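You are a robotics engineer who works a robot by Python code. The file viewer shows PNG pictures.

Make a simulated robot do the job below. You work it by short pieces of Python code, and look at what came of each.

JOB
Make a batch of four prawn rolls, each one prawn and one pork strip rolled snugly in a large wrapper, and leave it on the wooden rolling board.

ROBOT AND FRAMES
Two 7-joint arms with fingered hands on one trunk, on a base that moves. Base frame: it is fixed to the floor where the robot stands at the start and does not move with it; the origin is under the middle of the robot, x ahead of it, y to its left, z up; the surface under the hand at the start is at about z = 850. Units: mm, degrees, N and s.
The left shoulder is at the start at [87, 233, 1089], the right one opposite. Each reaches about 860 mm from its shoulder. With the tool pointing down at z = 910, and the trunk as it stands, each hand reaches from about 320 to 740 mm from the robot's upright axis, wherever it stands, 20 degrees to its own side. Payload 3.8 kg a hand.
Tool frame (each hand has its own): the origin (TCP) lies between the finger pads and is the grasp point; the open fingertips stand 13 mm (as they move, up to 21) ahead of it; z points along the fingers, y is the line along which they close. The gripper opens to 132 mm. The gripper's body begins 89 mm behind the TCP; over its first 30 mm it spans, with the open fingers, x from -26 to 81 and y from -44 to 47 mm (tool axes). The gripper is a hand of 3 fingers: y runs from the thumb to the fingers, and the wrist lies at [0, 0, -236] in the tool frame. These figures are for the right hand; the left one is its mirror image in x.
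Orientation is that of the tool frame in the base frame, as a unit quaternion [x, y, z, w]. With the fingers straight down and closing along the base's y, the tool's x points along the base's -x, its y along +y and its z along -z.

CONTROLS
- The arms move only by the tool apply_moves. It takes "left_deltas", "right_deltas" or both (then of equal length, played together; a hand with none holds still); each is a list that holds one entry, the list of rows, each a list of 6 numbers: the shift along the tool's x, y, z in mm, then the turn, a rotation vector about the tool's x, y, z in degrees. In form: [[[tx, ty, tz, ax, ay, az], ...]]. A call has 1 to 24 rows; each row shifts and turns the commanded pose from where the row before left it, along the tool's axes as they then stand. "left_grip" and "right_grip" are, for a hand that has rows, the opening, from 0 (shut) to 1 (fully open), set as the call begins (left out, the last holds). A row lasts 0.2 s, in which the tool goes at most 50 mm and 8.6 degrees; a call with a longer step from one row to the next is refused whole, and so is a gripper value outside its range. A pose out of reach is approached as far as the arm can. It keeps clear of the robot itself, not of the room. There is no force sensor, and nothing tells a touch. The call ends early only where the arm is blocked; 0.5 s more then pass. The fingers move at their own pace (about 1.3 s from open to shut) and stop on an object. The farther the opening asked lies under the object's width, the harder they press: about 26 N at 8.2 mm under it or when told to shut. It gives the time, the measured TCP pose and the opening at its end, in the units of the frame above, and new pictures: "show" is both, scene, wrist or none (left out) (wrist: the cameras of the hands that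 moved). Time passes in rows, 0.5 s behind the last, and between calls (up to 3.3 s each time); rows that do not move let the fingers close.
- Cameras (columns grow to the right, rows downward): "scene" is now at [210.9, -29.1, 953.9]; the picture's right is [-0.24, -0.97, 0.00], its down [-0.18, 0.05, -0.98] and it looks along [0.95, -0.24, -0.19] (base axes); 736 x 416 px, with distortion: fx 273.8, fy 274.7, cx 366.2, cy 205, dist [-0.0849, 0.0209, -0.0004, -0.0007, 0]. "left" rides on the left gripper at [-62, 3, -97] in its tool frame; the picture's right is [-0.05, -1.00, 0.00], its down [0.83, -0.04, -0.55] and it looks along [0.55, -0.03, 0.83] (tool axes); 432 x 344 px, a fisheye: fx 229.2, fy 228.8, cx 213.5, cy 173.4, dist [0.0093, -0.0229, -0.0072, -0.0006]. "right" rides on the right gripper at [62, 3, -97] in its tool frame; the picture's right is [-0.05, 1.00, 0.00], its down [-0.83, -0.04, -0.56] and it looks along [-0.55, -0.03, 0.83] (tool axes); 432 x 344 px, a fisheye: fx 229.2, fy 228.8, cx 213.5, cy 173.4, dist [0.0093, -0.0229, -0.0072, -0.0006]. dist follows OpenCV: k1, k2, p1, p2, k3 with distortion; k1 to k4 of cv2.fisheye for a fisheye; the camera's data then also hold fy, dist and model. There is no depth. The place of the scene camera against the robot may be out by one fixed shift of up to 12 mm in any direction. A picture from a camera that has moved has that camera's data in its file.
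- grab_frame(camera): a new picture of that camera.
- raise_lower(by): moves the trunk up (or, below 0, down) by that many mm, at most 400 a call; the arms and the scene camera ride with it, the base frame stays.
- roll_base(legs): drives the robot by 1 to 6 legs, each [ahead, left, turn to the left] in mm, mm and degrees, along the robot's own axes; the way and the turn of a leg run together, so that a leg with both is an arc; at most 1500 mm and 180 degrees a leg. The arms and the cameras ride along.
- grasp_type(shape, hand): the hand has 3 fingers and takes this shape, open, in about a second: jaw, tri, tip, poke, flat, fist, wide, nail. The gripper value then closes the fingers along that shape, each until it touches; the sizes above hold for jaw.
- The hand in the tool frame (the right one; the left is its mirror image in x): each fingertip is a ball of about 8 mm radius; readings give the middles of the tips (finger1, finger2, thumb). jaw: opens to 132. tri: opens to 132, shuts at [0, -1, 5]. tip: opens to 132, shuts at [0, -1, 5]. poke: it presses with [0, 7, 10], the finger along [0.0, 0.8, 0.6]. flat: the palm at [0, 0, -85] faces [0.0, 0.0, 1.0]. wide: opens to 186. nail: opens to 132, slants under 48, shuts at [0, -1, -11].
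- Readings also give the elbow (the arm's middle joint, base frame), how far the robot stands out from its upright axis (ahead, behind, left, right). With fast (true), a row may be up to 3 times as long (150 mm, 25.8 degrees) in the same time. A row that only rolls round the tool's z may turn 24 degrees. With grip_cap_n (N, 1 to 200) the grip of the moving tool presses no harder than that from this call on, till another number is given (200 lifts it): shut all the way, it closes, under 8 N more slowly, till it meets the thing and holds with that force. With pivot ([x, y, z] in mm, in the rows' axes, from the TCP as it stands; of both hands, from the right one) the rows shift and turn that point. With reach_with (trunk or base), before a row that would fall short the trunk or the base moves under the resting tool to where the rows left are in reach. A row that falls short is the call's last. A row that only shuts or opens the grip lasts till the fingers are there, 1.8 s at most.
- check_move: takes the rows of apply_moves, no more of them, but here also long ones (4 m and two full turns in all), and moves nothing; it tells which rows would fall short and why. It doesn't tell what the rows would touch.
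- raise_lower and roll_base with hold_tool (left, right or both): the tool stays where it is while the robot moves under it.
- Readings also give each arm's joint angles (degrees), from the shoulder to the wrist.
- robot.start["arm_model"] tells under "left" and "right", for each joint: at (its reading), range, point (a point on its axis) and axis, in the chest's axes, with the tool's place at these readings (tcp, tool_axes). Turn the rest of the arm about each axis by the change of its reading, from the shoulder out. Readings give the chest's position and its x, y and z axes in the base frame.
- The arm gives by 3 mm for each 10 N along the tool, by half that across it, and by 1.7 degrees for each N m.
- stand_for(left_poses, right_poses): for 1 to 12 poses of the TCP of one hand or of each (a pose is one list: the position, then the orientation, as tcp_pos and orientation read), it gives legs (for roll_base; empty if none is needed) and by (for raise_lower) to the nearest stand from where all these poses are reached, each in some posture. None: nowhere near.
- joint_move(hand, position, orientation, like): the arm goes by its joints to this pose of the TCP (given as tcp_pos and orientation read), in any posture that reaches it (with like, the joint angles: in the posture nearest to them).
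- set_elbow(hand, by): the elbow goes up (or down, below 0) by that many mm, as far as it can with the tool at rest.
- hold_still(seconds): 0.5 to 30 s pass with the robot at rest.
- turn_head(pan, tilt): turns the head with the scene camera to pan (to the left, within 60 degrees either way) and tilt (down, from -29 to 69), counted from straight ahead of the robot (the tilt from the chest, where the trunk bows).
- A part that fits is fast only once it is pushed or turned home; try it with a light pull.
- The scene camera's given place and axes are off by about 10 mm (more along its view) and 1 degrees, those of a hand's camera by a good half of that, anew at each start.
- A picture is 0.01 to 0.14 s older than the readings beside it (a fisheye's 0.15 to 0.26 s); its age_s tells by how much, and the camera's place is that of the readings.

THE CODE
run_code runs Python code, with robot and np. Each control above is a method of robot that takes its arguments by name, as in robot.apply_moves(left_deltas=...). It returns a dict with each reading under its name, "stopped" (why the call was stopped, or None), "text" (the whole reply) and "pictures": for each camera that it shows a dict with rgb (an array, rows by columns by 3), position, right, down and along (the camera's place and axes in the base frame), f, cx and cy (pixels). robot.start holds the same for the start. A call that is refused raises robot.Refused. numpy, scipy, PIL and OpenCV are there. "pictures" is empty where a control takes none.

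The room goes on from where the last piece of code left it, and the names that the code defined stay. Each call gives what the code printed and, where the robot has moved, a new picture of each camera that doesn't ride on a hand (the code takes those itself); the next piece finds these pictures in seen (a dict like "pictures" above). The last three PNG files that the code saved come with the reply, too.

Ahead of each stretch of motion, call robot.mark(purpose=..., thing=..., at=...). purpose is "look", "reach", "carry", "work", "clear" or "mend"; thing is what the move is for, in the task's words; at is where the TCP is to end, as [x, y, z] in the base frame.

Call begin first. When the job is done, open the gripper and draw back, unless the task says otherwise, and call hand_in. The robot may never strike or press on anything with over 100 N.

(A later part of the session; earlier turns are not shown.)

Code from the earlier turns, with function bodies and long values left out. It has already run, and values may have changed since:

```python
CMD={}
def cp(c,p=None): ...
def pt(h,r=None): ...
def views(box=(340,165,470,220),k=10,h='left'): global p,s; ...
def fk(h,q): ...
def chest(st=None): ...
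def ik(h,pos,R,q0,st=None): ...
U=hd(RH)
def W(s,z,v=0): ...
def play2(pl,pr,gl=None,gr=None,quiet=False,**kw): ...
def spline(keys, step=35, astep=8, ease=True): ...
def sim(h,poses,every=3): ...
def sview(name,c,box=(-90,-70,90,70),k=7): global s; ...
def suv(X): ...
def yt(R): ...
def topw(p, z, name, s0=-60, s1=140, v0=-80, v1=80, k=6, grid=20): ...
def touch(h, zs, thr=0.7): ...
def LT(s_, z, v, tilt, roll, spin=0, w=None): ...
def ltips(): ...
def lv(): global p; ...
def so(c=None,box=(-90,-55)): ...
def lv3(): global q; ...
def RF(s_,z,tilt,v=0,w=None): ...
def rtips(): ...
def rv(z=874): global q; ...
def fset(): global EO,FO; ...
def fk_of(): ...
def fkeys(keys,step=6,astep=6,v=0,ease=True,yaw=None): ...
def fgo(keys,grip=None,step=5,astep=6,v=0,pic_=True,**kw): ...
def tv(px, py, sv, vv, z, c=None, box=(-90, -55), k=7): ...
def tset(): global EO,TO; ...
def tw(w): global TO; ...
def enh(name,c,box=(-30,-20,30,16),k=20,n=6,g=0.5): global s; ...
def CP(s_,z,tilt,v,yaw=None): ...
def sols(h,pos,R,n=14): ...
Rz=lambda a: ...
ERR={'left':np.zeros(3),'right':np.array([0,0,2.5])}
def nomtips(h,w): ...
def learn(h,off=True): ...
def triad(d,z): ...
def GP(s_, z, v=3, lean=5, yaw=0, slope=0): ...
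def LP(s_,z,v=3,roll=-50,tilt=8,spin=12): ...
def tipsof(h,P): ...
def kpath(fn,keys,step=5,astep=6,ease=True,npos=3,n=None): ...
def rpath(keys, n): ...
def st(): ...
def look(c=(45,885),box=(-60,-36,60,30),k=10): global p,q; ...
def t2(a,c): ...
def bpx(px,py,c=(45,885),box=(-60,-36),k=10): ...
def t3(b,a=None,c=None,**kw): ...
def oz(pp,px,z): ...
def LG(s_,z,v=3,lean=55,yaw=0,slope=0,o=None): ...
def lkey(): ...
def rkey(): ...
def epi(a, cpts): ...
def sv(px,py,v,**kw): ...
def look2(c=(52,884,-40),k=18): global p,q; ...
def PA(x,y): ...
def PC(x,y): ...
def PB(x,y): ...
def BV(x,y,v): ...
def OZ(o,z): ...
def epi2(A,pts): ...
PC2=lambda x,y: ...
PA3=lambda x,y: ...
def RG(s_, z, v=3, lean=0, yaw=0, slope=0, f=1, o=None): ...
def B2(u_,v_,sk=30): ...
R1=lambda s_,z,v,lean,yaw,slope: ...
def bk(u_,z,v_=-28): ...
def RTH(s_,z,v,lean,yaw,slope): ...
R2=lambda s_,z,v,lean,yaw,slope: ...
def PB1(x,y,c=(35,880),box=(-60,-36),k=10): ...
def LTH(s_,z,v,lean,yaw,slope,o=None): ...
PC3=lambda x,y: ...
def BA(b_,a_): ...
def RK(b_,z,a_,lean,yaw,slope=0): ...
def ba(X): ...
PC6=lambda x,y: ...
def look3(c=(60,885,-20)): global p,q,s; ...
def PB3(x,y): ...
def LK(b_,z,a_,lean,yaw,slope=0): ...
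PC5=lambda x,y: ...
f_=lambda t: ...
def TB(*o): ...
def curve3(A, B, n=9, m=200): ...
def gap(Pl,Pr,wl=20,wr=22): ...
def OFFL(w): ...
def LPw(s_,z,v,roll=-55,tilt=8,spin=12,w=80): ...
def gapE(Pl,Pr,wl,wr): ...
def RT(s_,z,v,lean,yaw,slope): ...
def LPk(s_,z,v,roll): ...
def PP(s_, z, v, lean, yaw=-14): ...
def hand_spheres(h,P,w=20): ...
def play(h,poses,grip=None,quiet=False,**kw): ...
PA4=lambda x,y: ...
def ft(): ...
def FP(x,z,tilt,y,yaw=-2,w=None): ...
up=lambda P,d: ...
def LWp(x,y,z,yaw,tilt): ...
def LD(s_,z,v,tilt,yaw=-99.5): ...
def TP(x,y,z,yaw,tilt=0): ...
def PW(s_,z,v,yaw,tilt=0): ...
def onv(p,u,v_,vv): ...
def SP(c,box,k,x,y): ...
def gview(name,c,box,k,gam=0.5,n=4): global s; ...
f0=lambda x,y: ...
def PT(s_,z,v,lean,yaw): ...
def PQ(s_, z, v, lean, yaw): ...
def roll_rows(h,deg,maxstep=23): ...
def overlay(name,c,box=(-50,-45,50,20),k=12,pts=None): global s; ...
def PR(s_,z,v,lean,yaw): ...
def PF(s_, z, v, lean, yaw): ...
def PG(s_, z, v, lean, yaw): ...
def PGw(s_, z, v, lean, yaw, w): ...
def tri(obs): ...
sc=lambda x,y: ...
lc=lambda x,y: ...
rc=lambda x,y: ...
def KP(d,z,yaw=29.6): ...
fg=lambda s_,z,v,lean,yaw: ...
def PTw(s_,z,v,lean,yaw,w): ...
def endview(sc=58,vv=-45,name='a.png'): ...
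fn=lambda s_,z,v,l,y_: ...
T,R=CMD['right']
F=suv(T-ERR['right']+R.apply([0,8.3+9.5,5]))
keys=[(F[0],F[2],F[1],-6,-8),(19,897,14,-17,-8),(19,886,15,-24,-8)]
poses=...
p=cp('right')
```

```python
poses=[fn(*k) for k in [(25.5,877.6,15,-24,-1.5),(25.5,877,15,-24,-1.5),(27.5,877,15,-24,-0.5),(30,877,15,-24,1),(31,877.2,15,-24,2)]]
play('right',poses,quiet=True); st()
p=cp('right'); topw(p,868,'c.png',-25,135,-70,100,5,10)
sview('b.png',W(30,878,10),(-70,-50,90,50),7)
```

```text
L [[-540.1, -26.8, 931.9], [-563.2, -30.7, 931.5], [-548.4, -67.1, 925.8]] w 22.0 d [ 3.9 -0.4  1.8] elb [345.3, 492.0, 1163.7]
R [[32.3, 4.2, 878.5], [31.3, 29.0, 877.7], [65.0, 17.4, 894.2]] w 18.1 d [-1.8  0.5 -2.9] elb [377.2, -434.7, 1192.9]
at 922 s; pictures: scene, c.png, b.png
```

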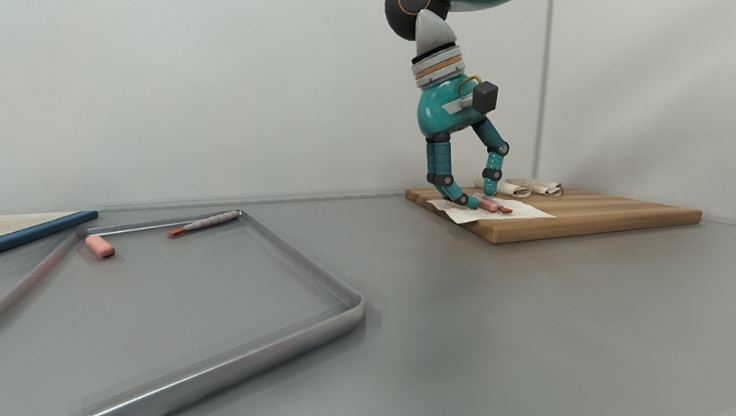

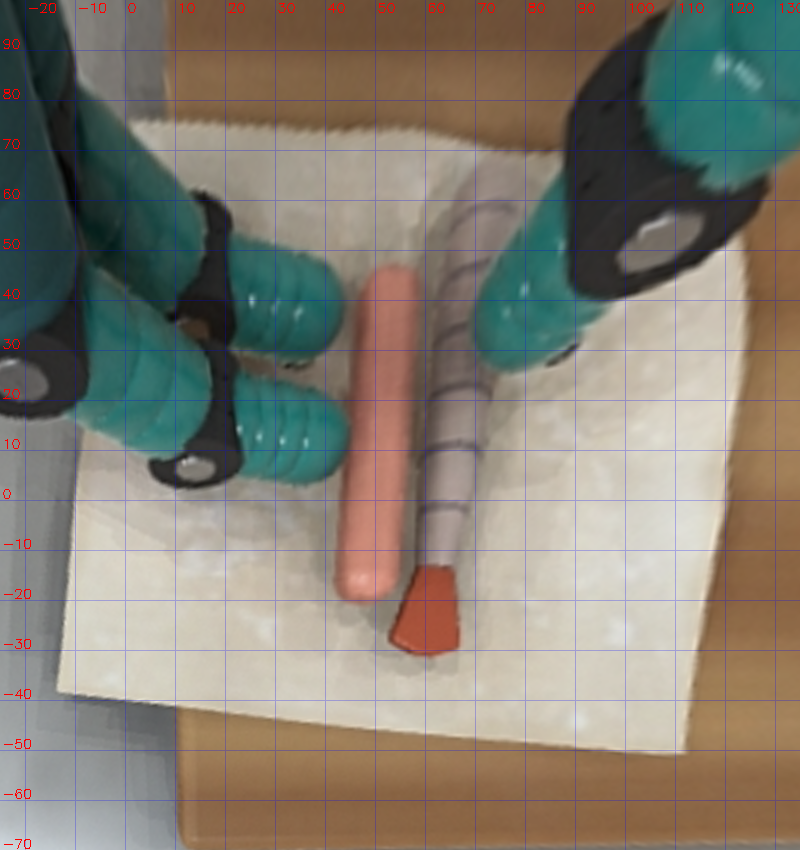

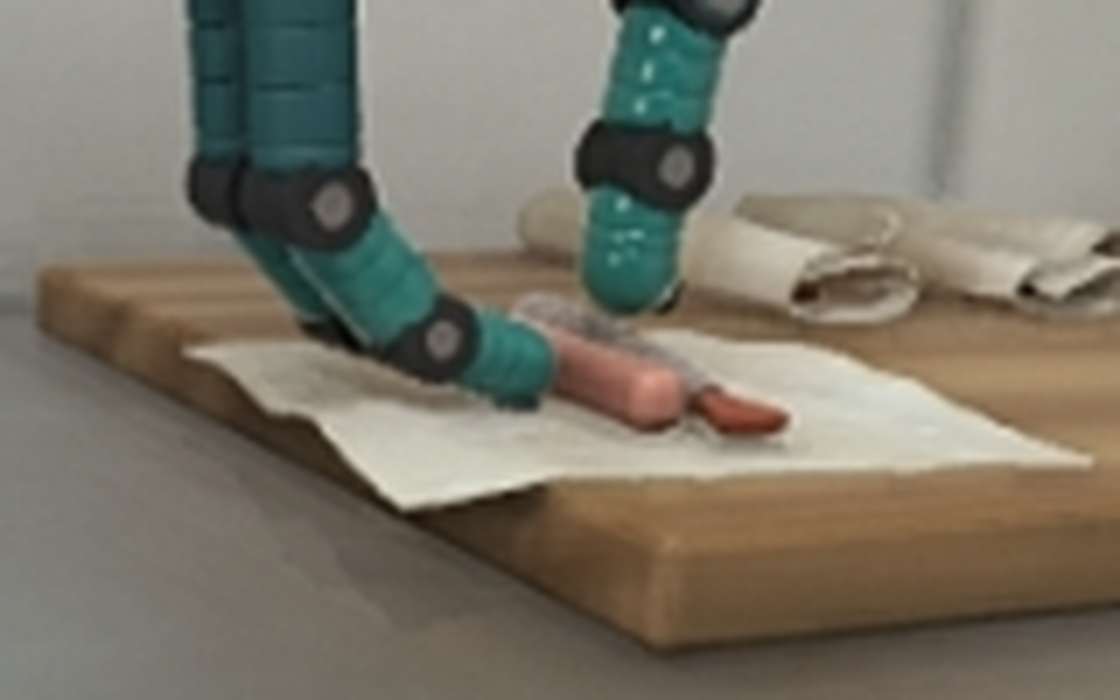

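```python
keys=[(31,877.2,15,-24,2),(30.5,884,15,-24,1.5),(20,891,17,-26,-1),(-10,888,20,-30,-5),(-22,873,21.5,-32,-6)]
poses=kpath(fn,keys,step=10,astep=6)
robot.mark(purpose='reach',thing='edge of the third wrapper',at=list(fn(-7.5,868.5,20,-30,-6)[0]))
play('right',poses+[poses[-1]],quiet=True); learn('right'); st()
p=cp('right'); topw(p,868,'c.png',-35,125,-70,100,5,10)
sview('b.png',W(30,878,10),(-70,-50,90,50),7)
```

```text
L [[-539.9, -26.6, 932.0], [-563.1, -30.5, 931.6], [-548.3, -66.8, 925.9]] w 22.0 d [ 3.7 -0.2  1.7] elb [345.3, 492.0, 1163.7]
R [[-23.6, 9.9, 872.2], [-21.4, 33.7, 871.9], [8.7, 18.1, 892.9]] w 19.0 d [-0.5 -0.2 -1.1] elb [427.7, -359.5, 1186.5]
at 925 s; pictures: scene, c.png, b.png
```

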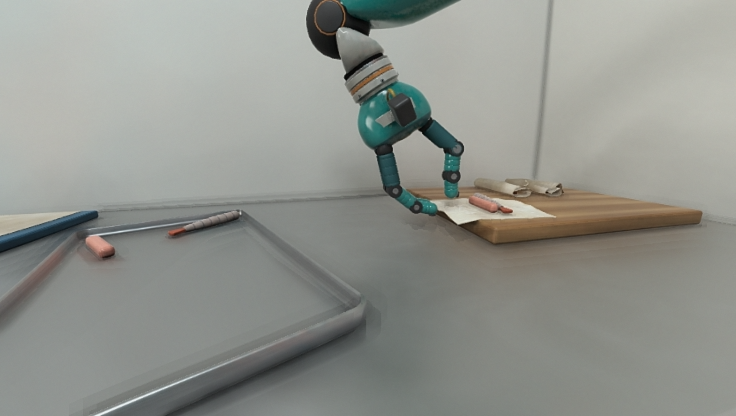

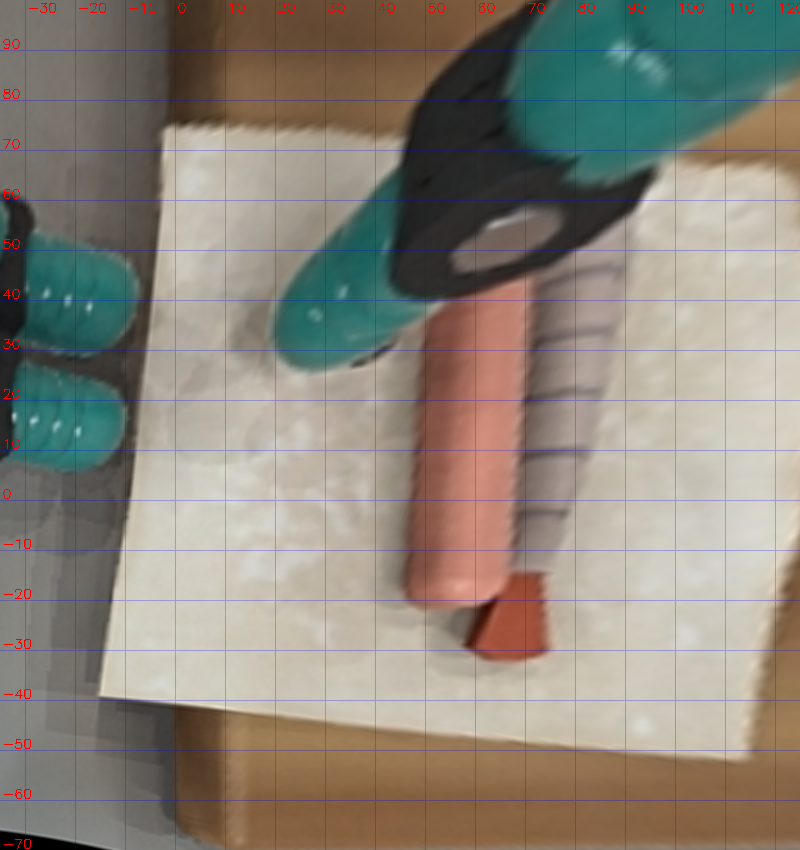

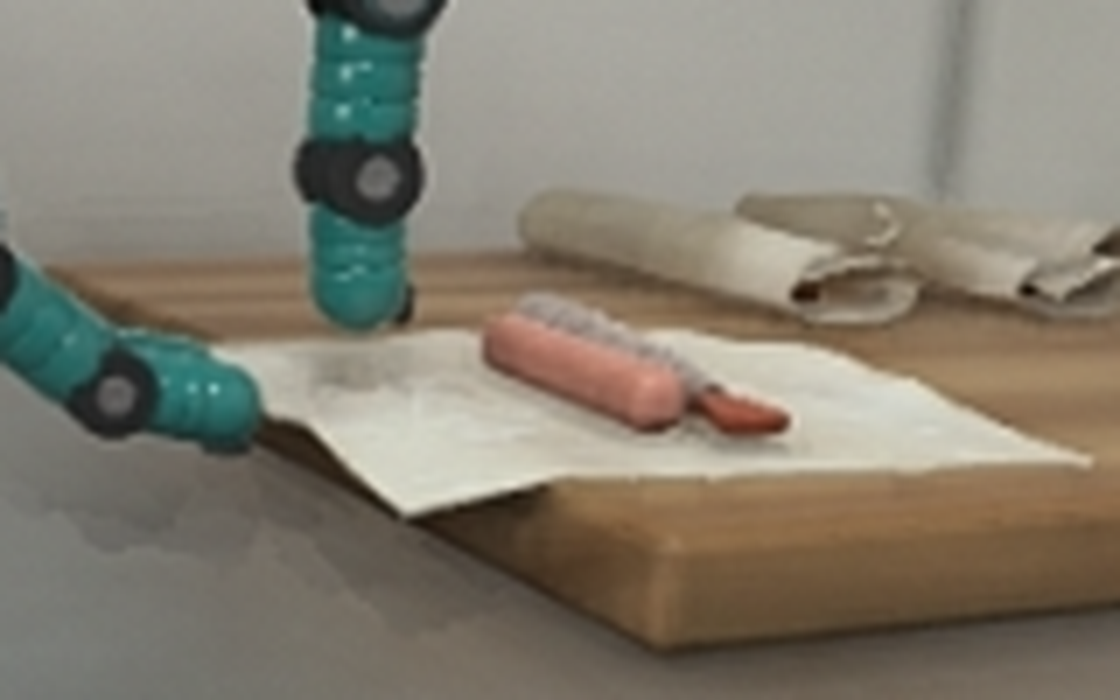

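```python
keys=[(-22.5,872,21.8,-32,-6),(-22.5,866,21.8,-32,-6),(-18,860.4,21.3,-32,-6),(-8,860.3,20.3,-32,-6),(-6.7,863,20.2,-32,-6),(-8.2,868.5,20.3,-30,-6)]
poses=kpath(fn,keys,step=4.5)
play('right',poses,quiet=True); st()
sview('b.png',W(30,878,10),(-70,-50,90,50),7)
p=cp('right'); topw(p,875,'c.png',-35,125,-70,100,5,10)
```

```text
L [[-540.0, -26.6, 932.0], [-563.2, -30.5, 931.6], [-548.4, -66.8, 925.9]] w 22.0 d [ 3.7 -0.3  1.7] elb [345.3, 492.0, 1163.7]
R [[-11.0, 10.5, 869.4], [-8.7, 34.3, 869.2], [22.1, 18.6, 889.0]] w 19.0 d [-2.7 -1.5 -1.8] elb [415.4, -377.4, 1183.4]
at 927 s; pictures: scene, b.png, c.png
```

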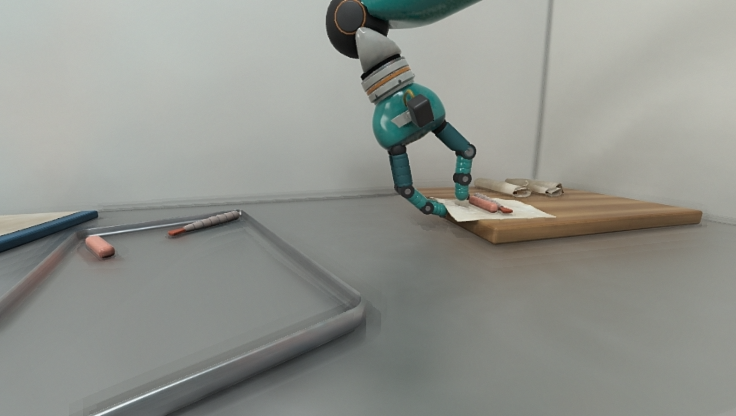

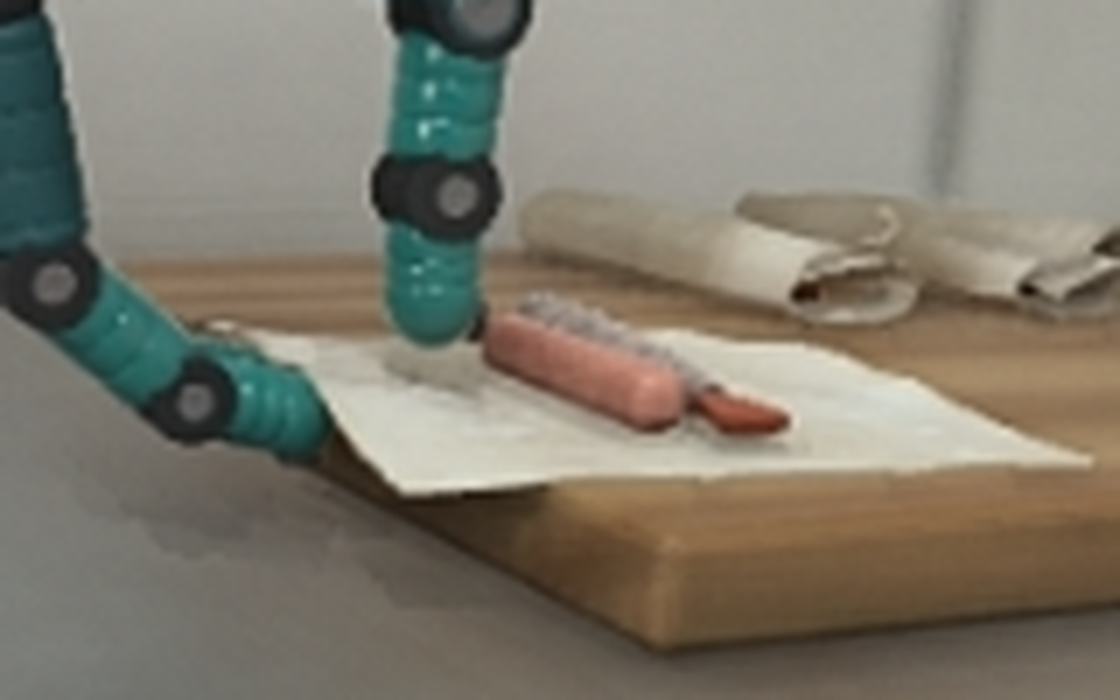

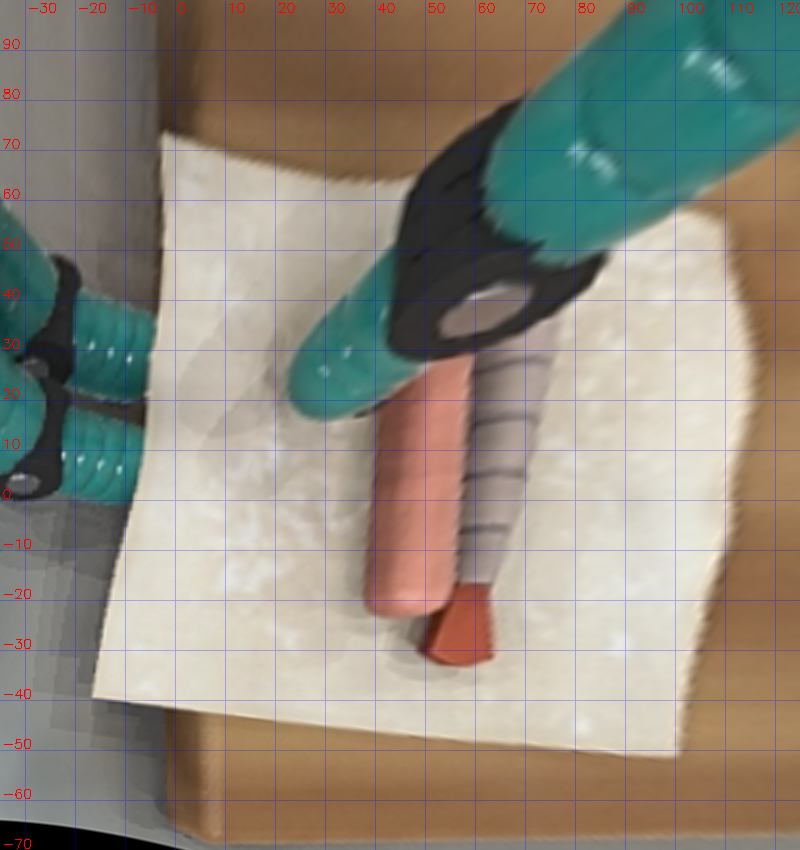

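```python
p0,R0=CMD['right']
play('right',[(p0+U*1.5,R0),(p0+U*2.5,R0),(p0+U*2.5,R0),(p0+U*2.5,R0)],grip=0,grip_cap_n=5,quiet=True); learn('right'); st()
sview('a.png',W(30,878,10),(-70,-50,90,50),7)
p=cp('right'); topw(p,880,'c.png',-35,125,-70,100,5,10)
```

```text
L [[-540.1, -26.6, 931.9], [-563.3, -30.5, 931.5], [-548.5, -66.9, 925.8]] w 22.0 d [ 3.7 -0.4  1.8] elb [345.3, 492.0, 1163.7]
R [[2.5, 7.7, 876.1], [-0.4, 32.2, 873.2], [13.4, 18.5, 882.3]] w 0.0 d [-1.   0.2 -4.2] elb [415.3, -382.1, 1186.8]
at 929 s; pictures: scene, a.png, c.png
```

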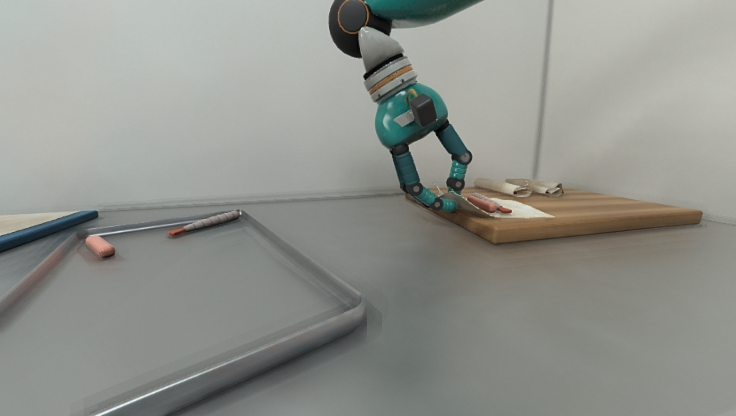

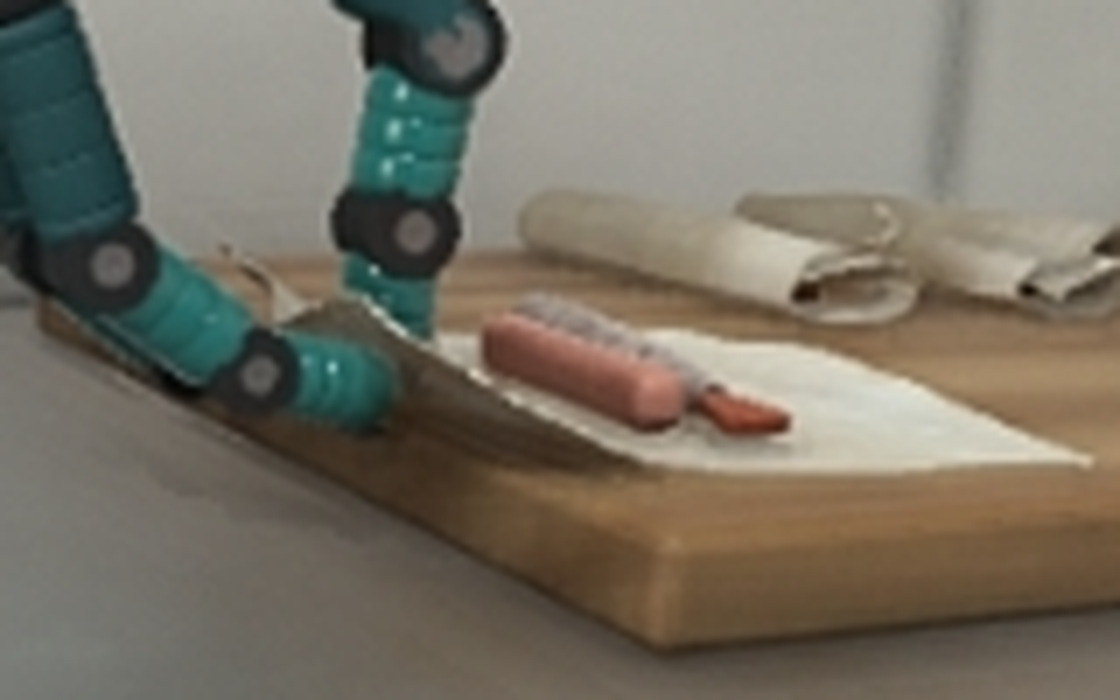

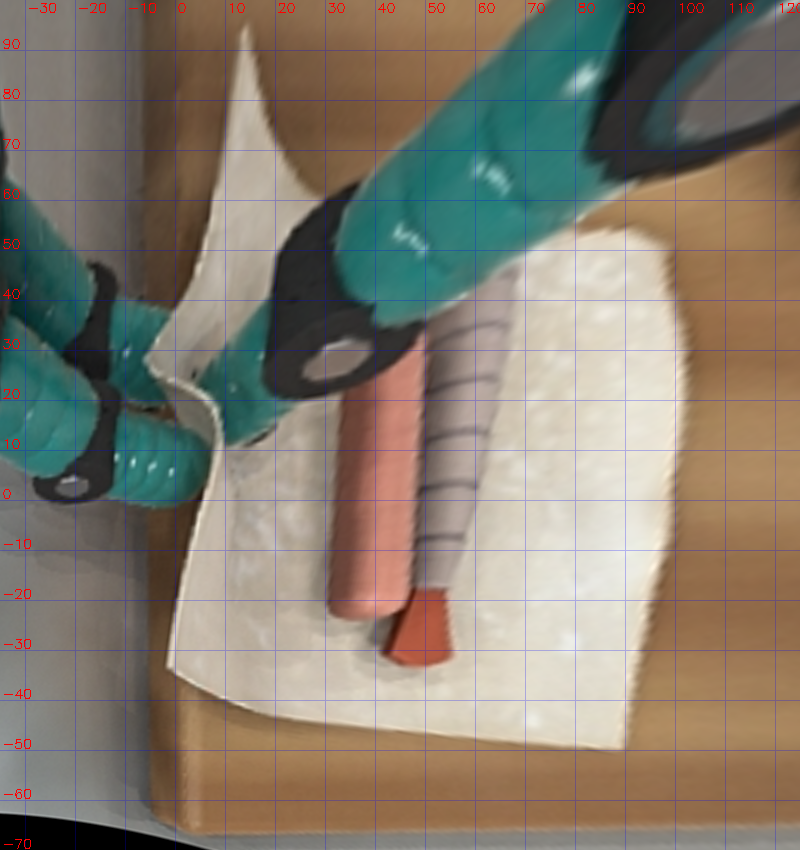

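```python
ERR['right']=np.array([-1.2,0.3,-2.3])
keys=[(7,877,19.5,-30,-6),(10,888,19,-27,-6),(18,895,17.5,-19,-7),(29,900,15.5,-8,-8),(40,900.5,13.5,3,-9),(50,899,12,13,-9),(57,897.5,11,20,-9)]
poses=kpath(PP,keys,step=6,astep=6)
robot.mark(purpose='work',thing='third wrapper (fold the first flap over the fillings)',at=list(PP(61,895,10.5,22,-9)[0]))
play('right',poses,quiet=True); st()
endview(55)
p=cp('right'); topw(p,882,'c.png',-10,130,-70,90,6,10)
sview('b.png',W(58,878,10),(-60,-55,60,40),8)
```

```text
L [[-540.0, -26.5, 932.0], [-563.2, -30.4, 931.6], [-548.4, -66.7, 925.9]] w 22.0 d [ 3.6 -0.3  1.7] elb [345.3, 492.0, 1163.7]
R [[48.4, 0.5, 898.0], [50.4, 24.9, 899.4], [60.4, 10.4, 895.0]] w 0.0 d [-1.3  0.3 -1. ] elb [259.4, -530.1, 1169.4]
at 931 s; pictures: scene, a.png, c.png, b.png
```

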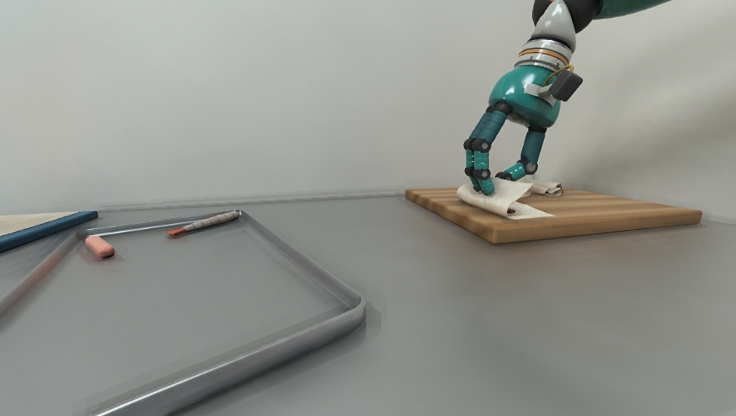

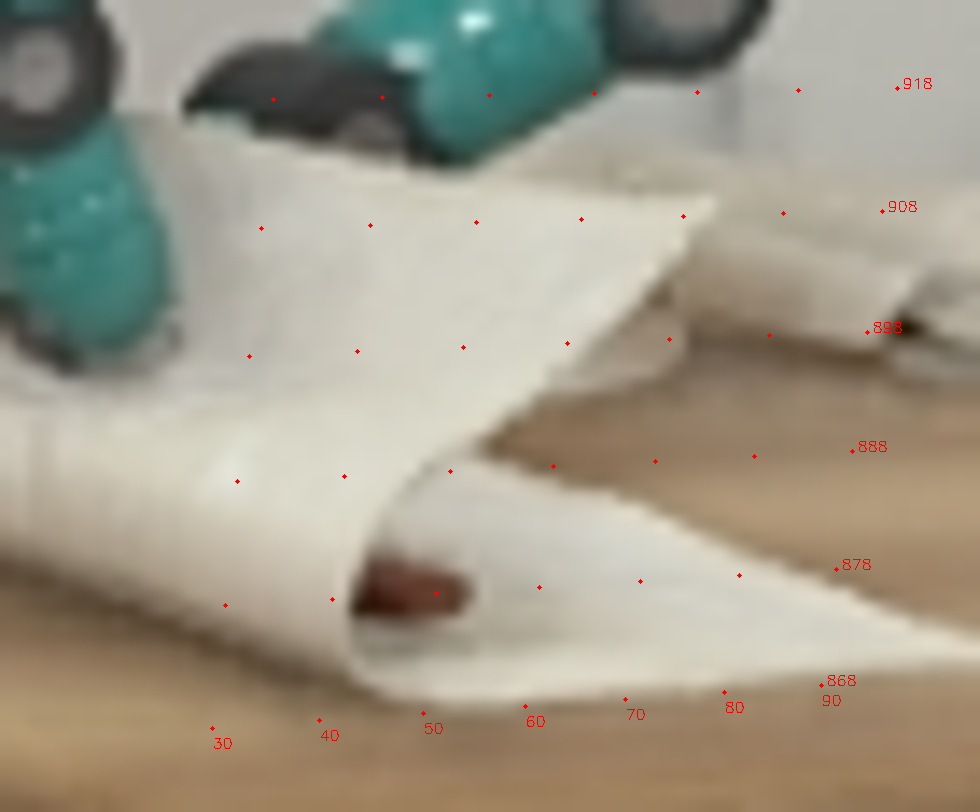

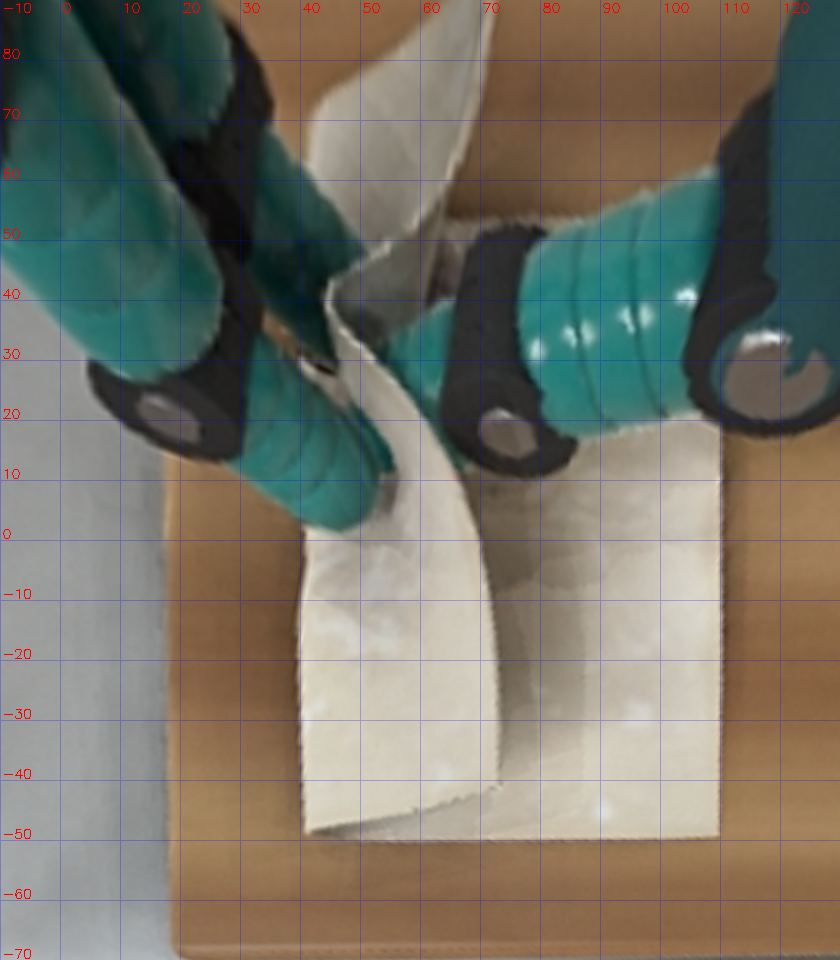

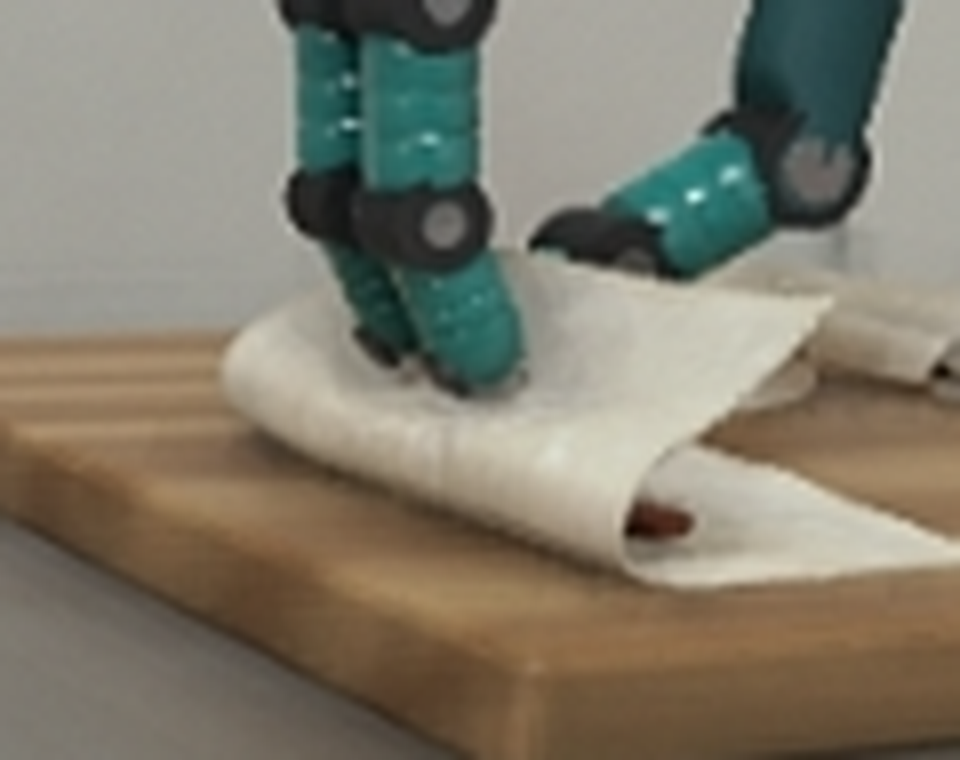

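```python
topw(p,869,'a.png',-10,140,-70,90,6,10); topw(p,876,'c.png',-10,140,-70,90,6,10)
print(suv(p['position']))
sview('b.png',W(70,878,10),(-60,-55,80,40),7)
c_=W(70,878,10); box=(-60,-55,80,40)
```

```text
[ 81.9 -62.9 996. ]
at 931 s; pictures: a.png, c.png, b.png
```

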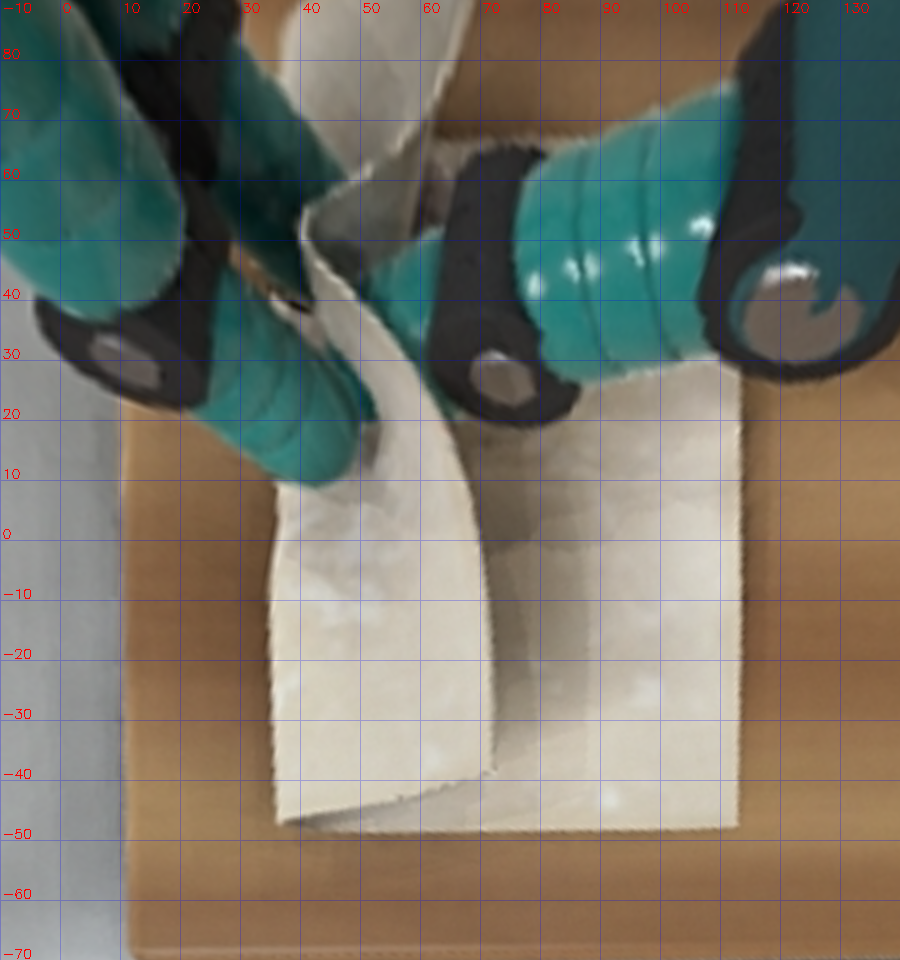

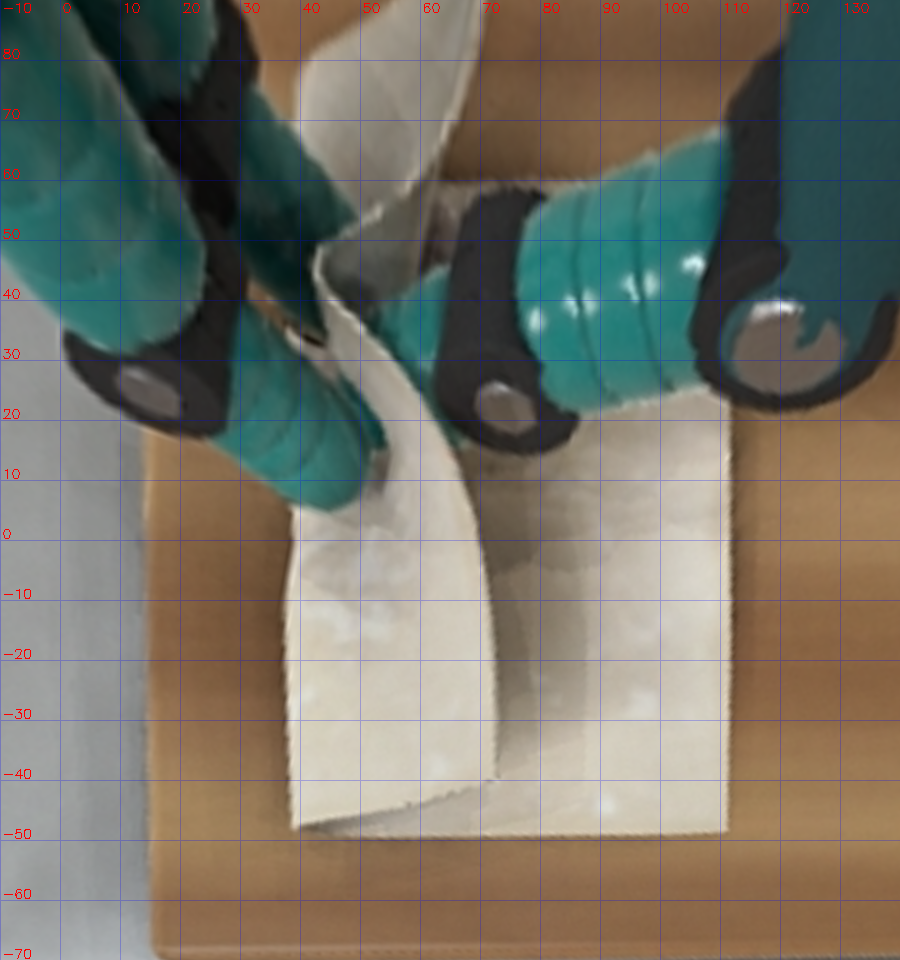

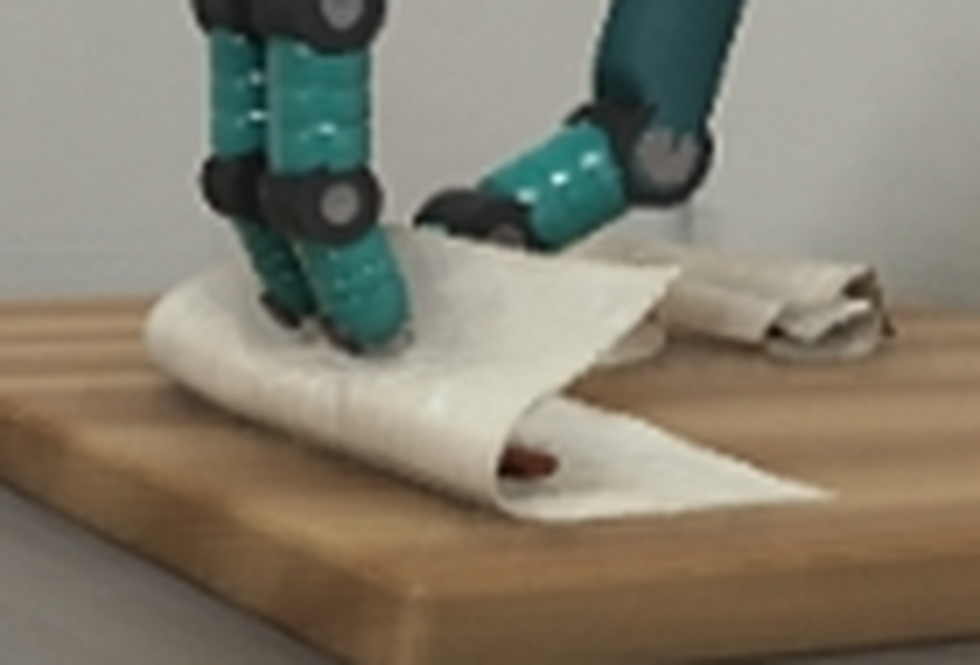

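```python
learn('right')
poses=kpath(PG,[(49.4,898.7,12.7,20,-9),(46,896.5,11.5,13,-6),(43.5,894.8,10.5,6,-3)],step=3,astep=4)
play('right',poses,quiet=True); st()
poses=[PGw(44,894.3,10.5,4,-3,6),PGw(44.3,894,10.5,2,-3,6)]
play('right',poses,grip=6/132,grip_cap_n=200,quiet=True); st()
endview(55,name='a.png')
poses=[PGw(45,894,10.5,0,-3,13),PGw(45,894,10.5,-2,-3,13)]
play('right',poses,grip=13/132,quiet=True); st()
p=cp('right'); topw(p,882,'c.png',-10,130,-70,90,6,10)
sview('b.png',W(58,878,10),(-60,-55,60,40),8)
```

```text
L [[-541.1, -25.7, 931.0], [-564.2, -29.7, 930.6], [-549.4, -66.0, 924.9]] w 22.0 d [ 2.7 -1.2  2.7] elb [345.3, 492.0, 1163.7]
R [[45.2, -2.4, 895.5], [44.3, 22.1, 896.4], [56.5, 8.7, 895.2]] w 0.0 d [-0.4  1.5 -2.2] elb [297.7, -507.3, 1178.0]
L [[-541.2, -25.6, 931.3], [-564.3, -29.6, 930.9], [-549.5, -65.9, 925.2]] w 22.0 d [ 2.6 -1.3  2.4] elb [345.3, 492.0, 1163.7]
R [[45.8, -1.8, 896.5], [48.3, 22.0, 895.6], [70.1, 9.0, 895.1]] w 4.6 d [-0.8  2.1 -2.7] elb [305.1, -501.2, 1179.3]
L [[-541.3, -25.8, 931.4], [-564.4, -29.7, 931.0], [-549.6, -66.0, 925.3]] w 22.0 d [ 2.7 -1.4  2.3] elb [345.3, 492.0, 1163.7]
R [[45.5, -1.2, 895.5], [46.1, 21.9, 895.5], [76.0, 8.3, 897.3]] w 12.2 d [-1.3  0.3 -2.3] elb [312.1, -496.7, 1181.1]
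at 935 s; pictures: scene, a.png, c.png, b.png
```

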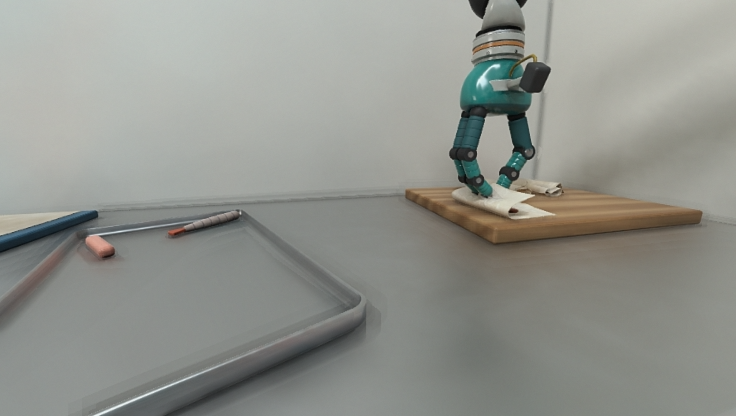

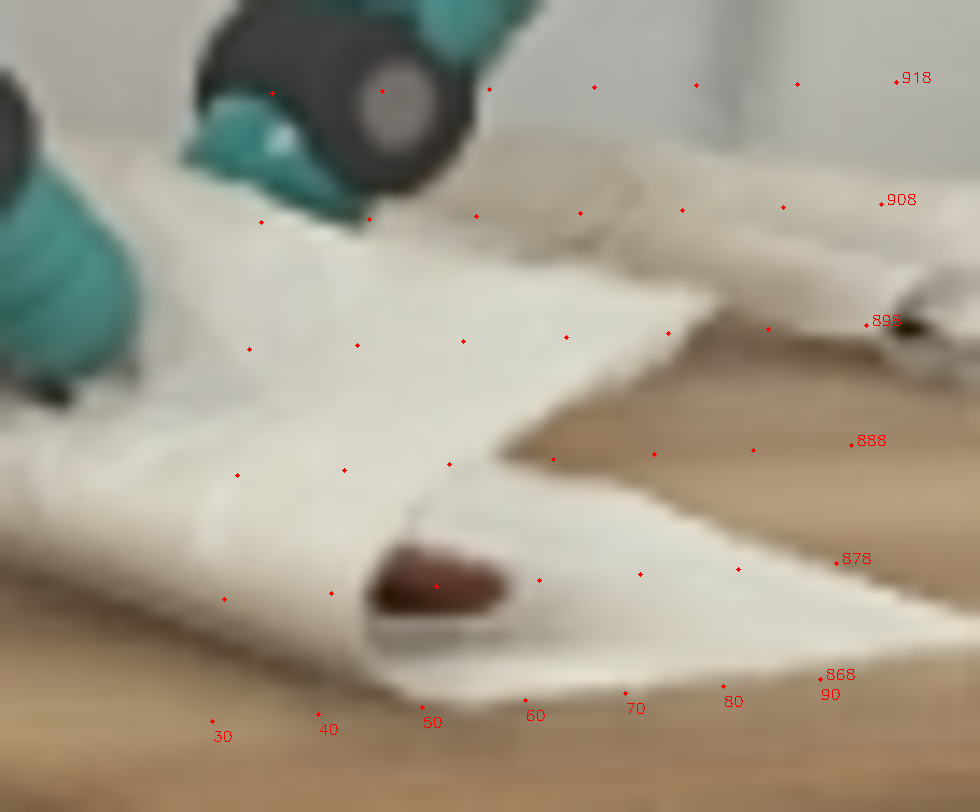

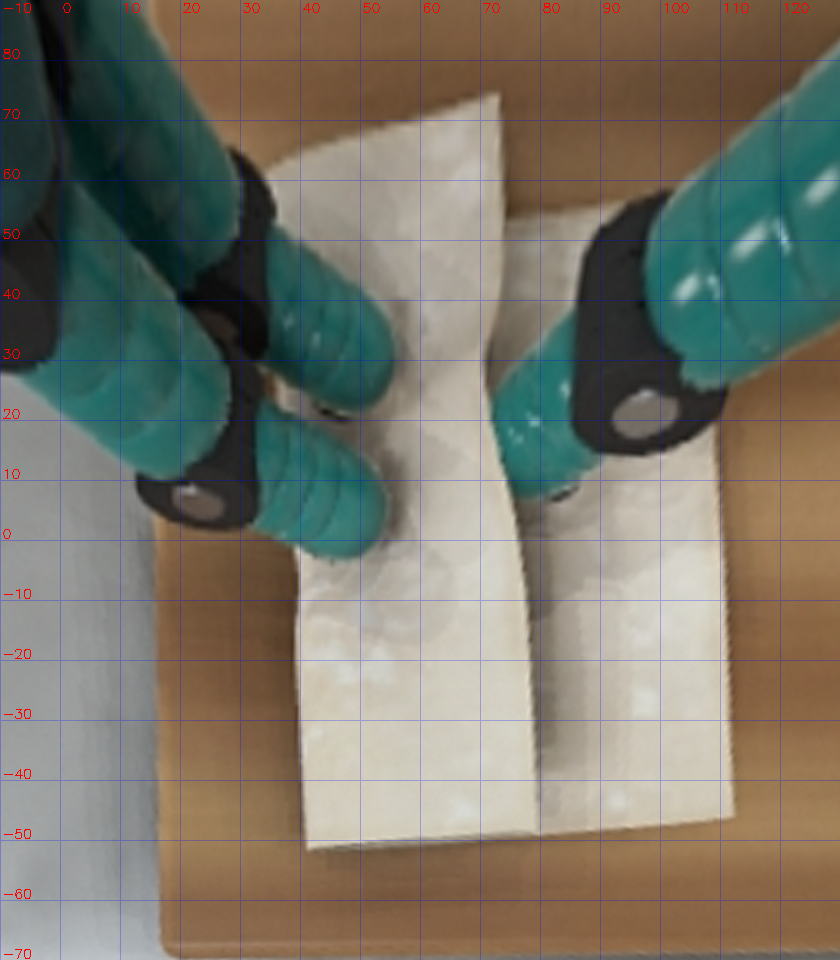

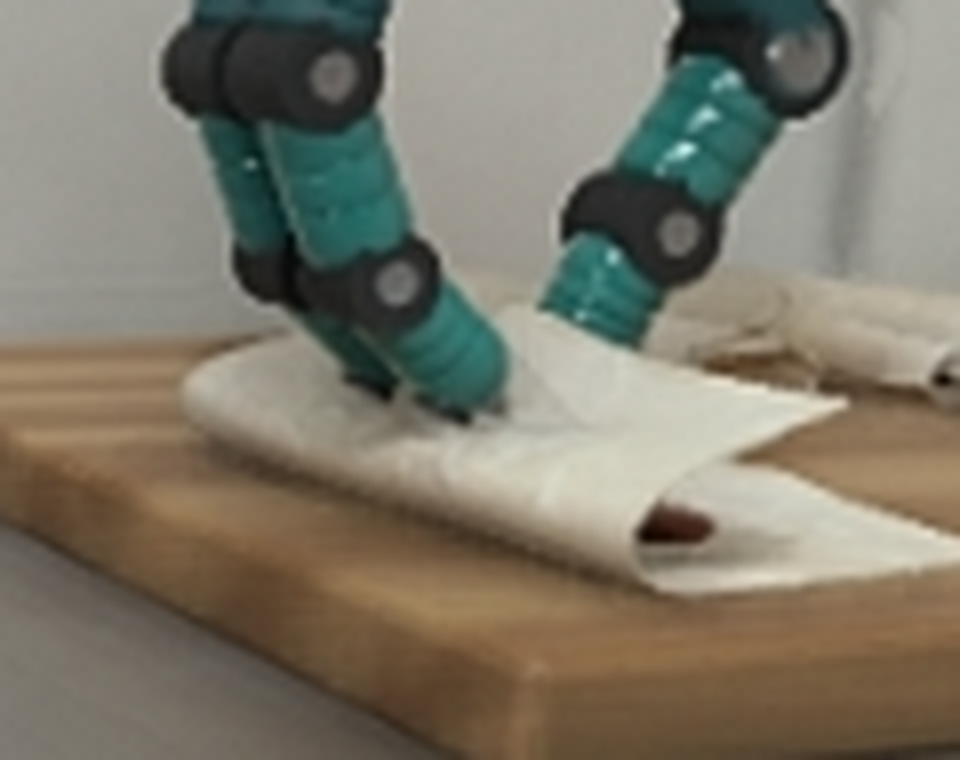

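```python
poses=[PGw(45,894,10.5,-3,-3,21),PGw(45,894.3,10.5,-3,-3,21),PGw(45.5,897,10.5,-3,-2,21),PGw(47,903,10.5,-2,0,21),PGw(50,909,10.5,0,2,21)]
robot.mark(purpose='clear',thing='first flap of the third roll',at=list(poses[-1][0]))
play('right',poses+[poses[-1]],grip=21/132,quiet=True); learn('right'); st()
endview(55,name='a.png')
p=cp('right'); topw(p,882,'c.png',-10,130,-70,90,6,10); topw(p,869,'b.png',-10,130,-70,90,6,10)
```

```text
L [[-541.2, -25.7, 931.4], [-564.3, -29.7, 931.0], [-549.5, -66.0, 925.3]] w 22.0 d [ 2.7 -1.3  2.3] elb [345.3, 492.0, 1163.7]
R [[51.2, -0.2, 909.8], [49.9, 24.0, 909.0], [88.9, 13.1, 909.7]] w 19.6 d [-2.6  0.3 -1. ] elb [301.4, -501.0, 1185.0]
at 937 s; pictures: scene, a.png, c.png, b.png
```

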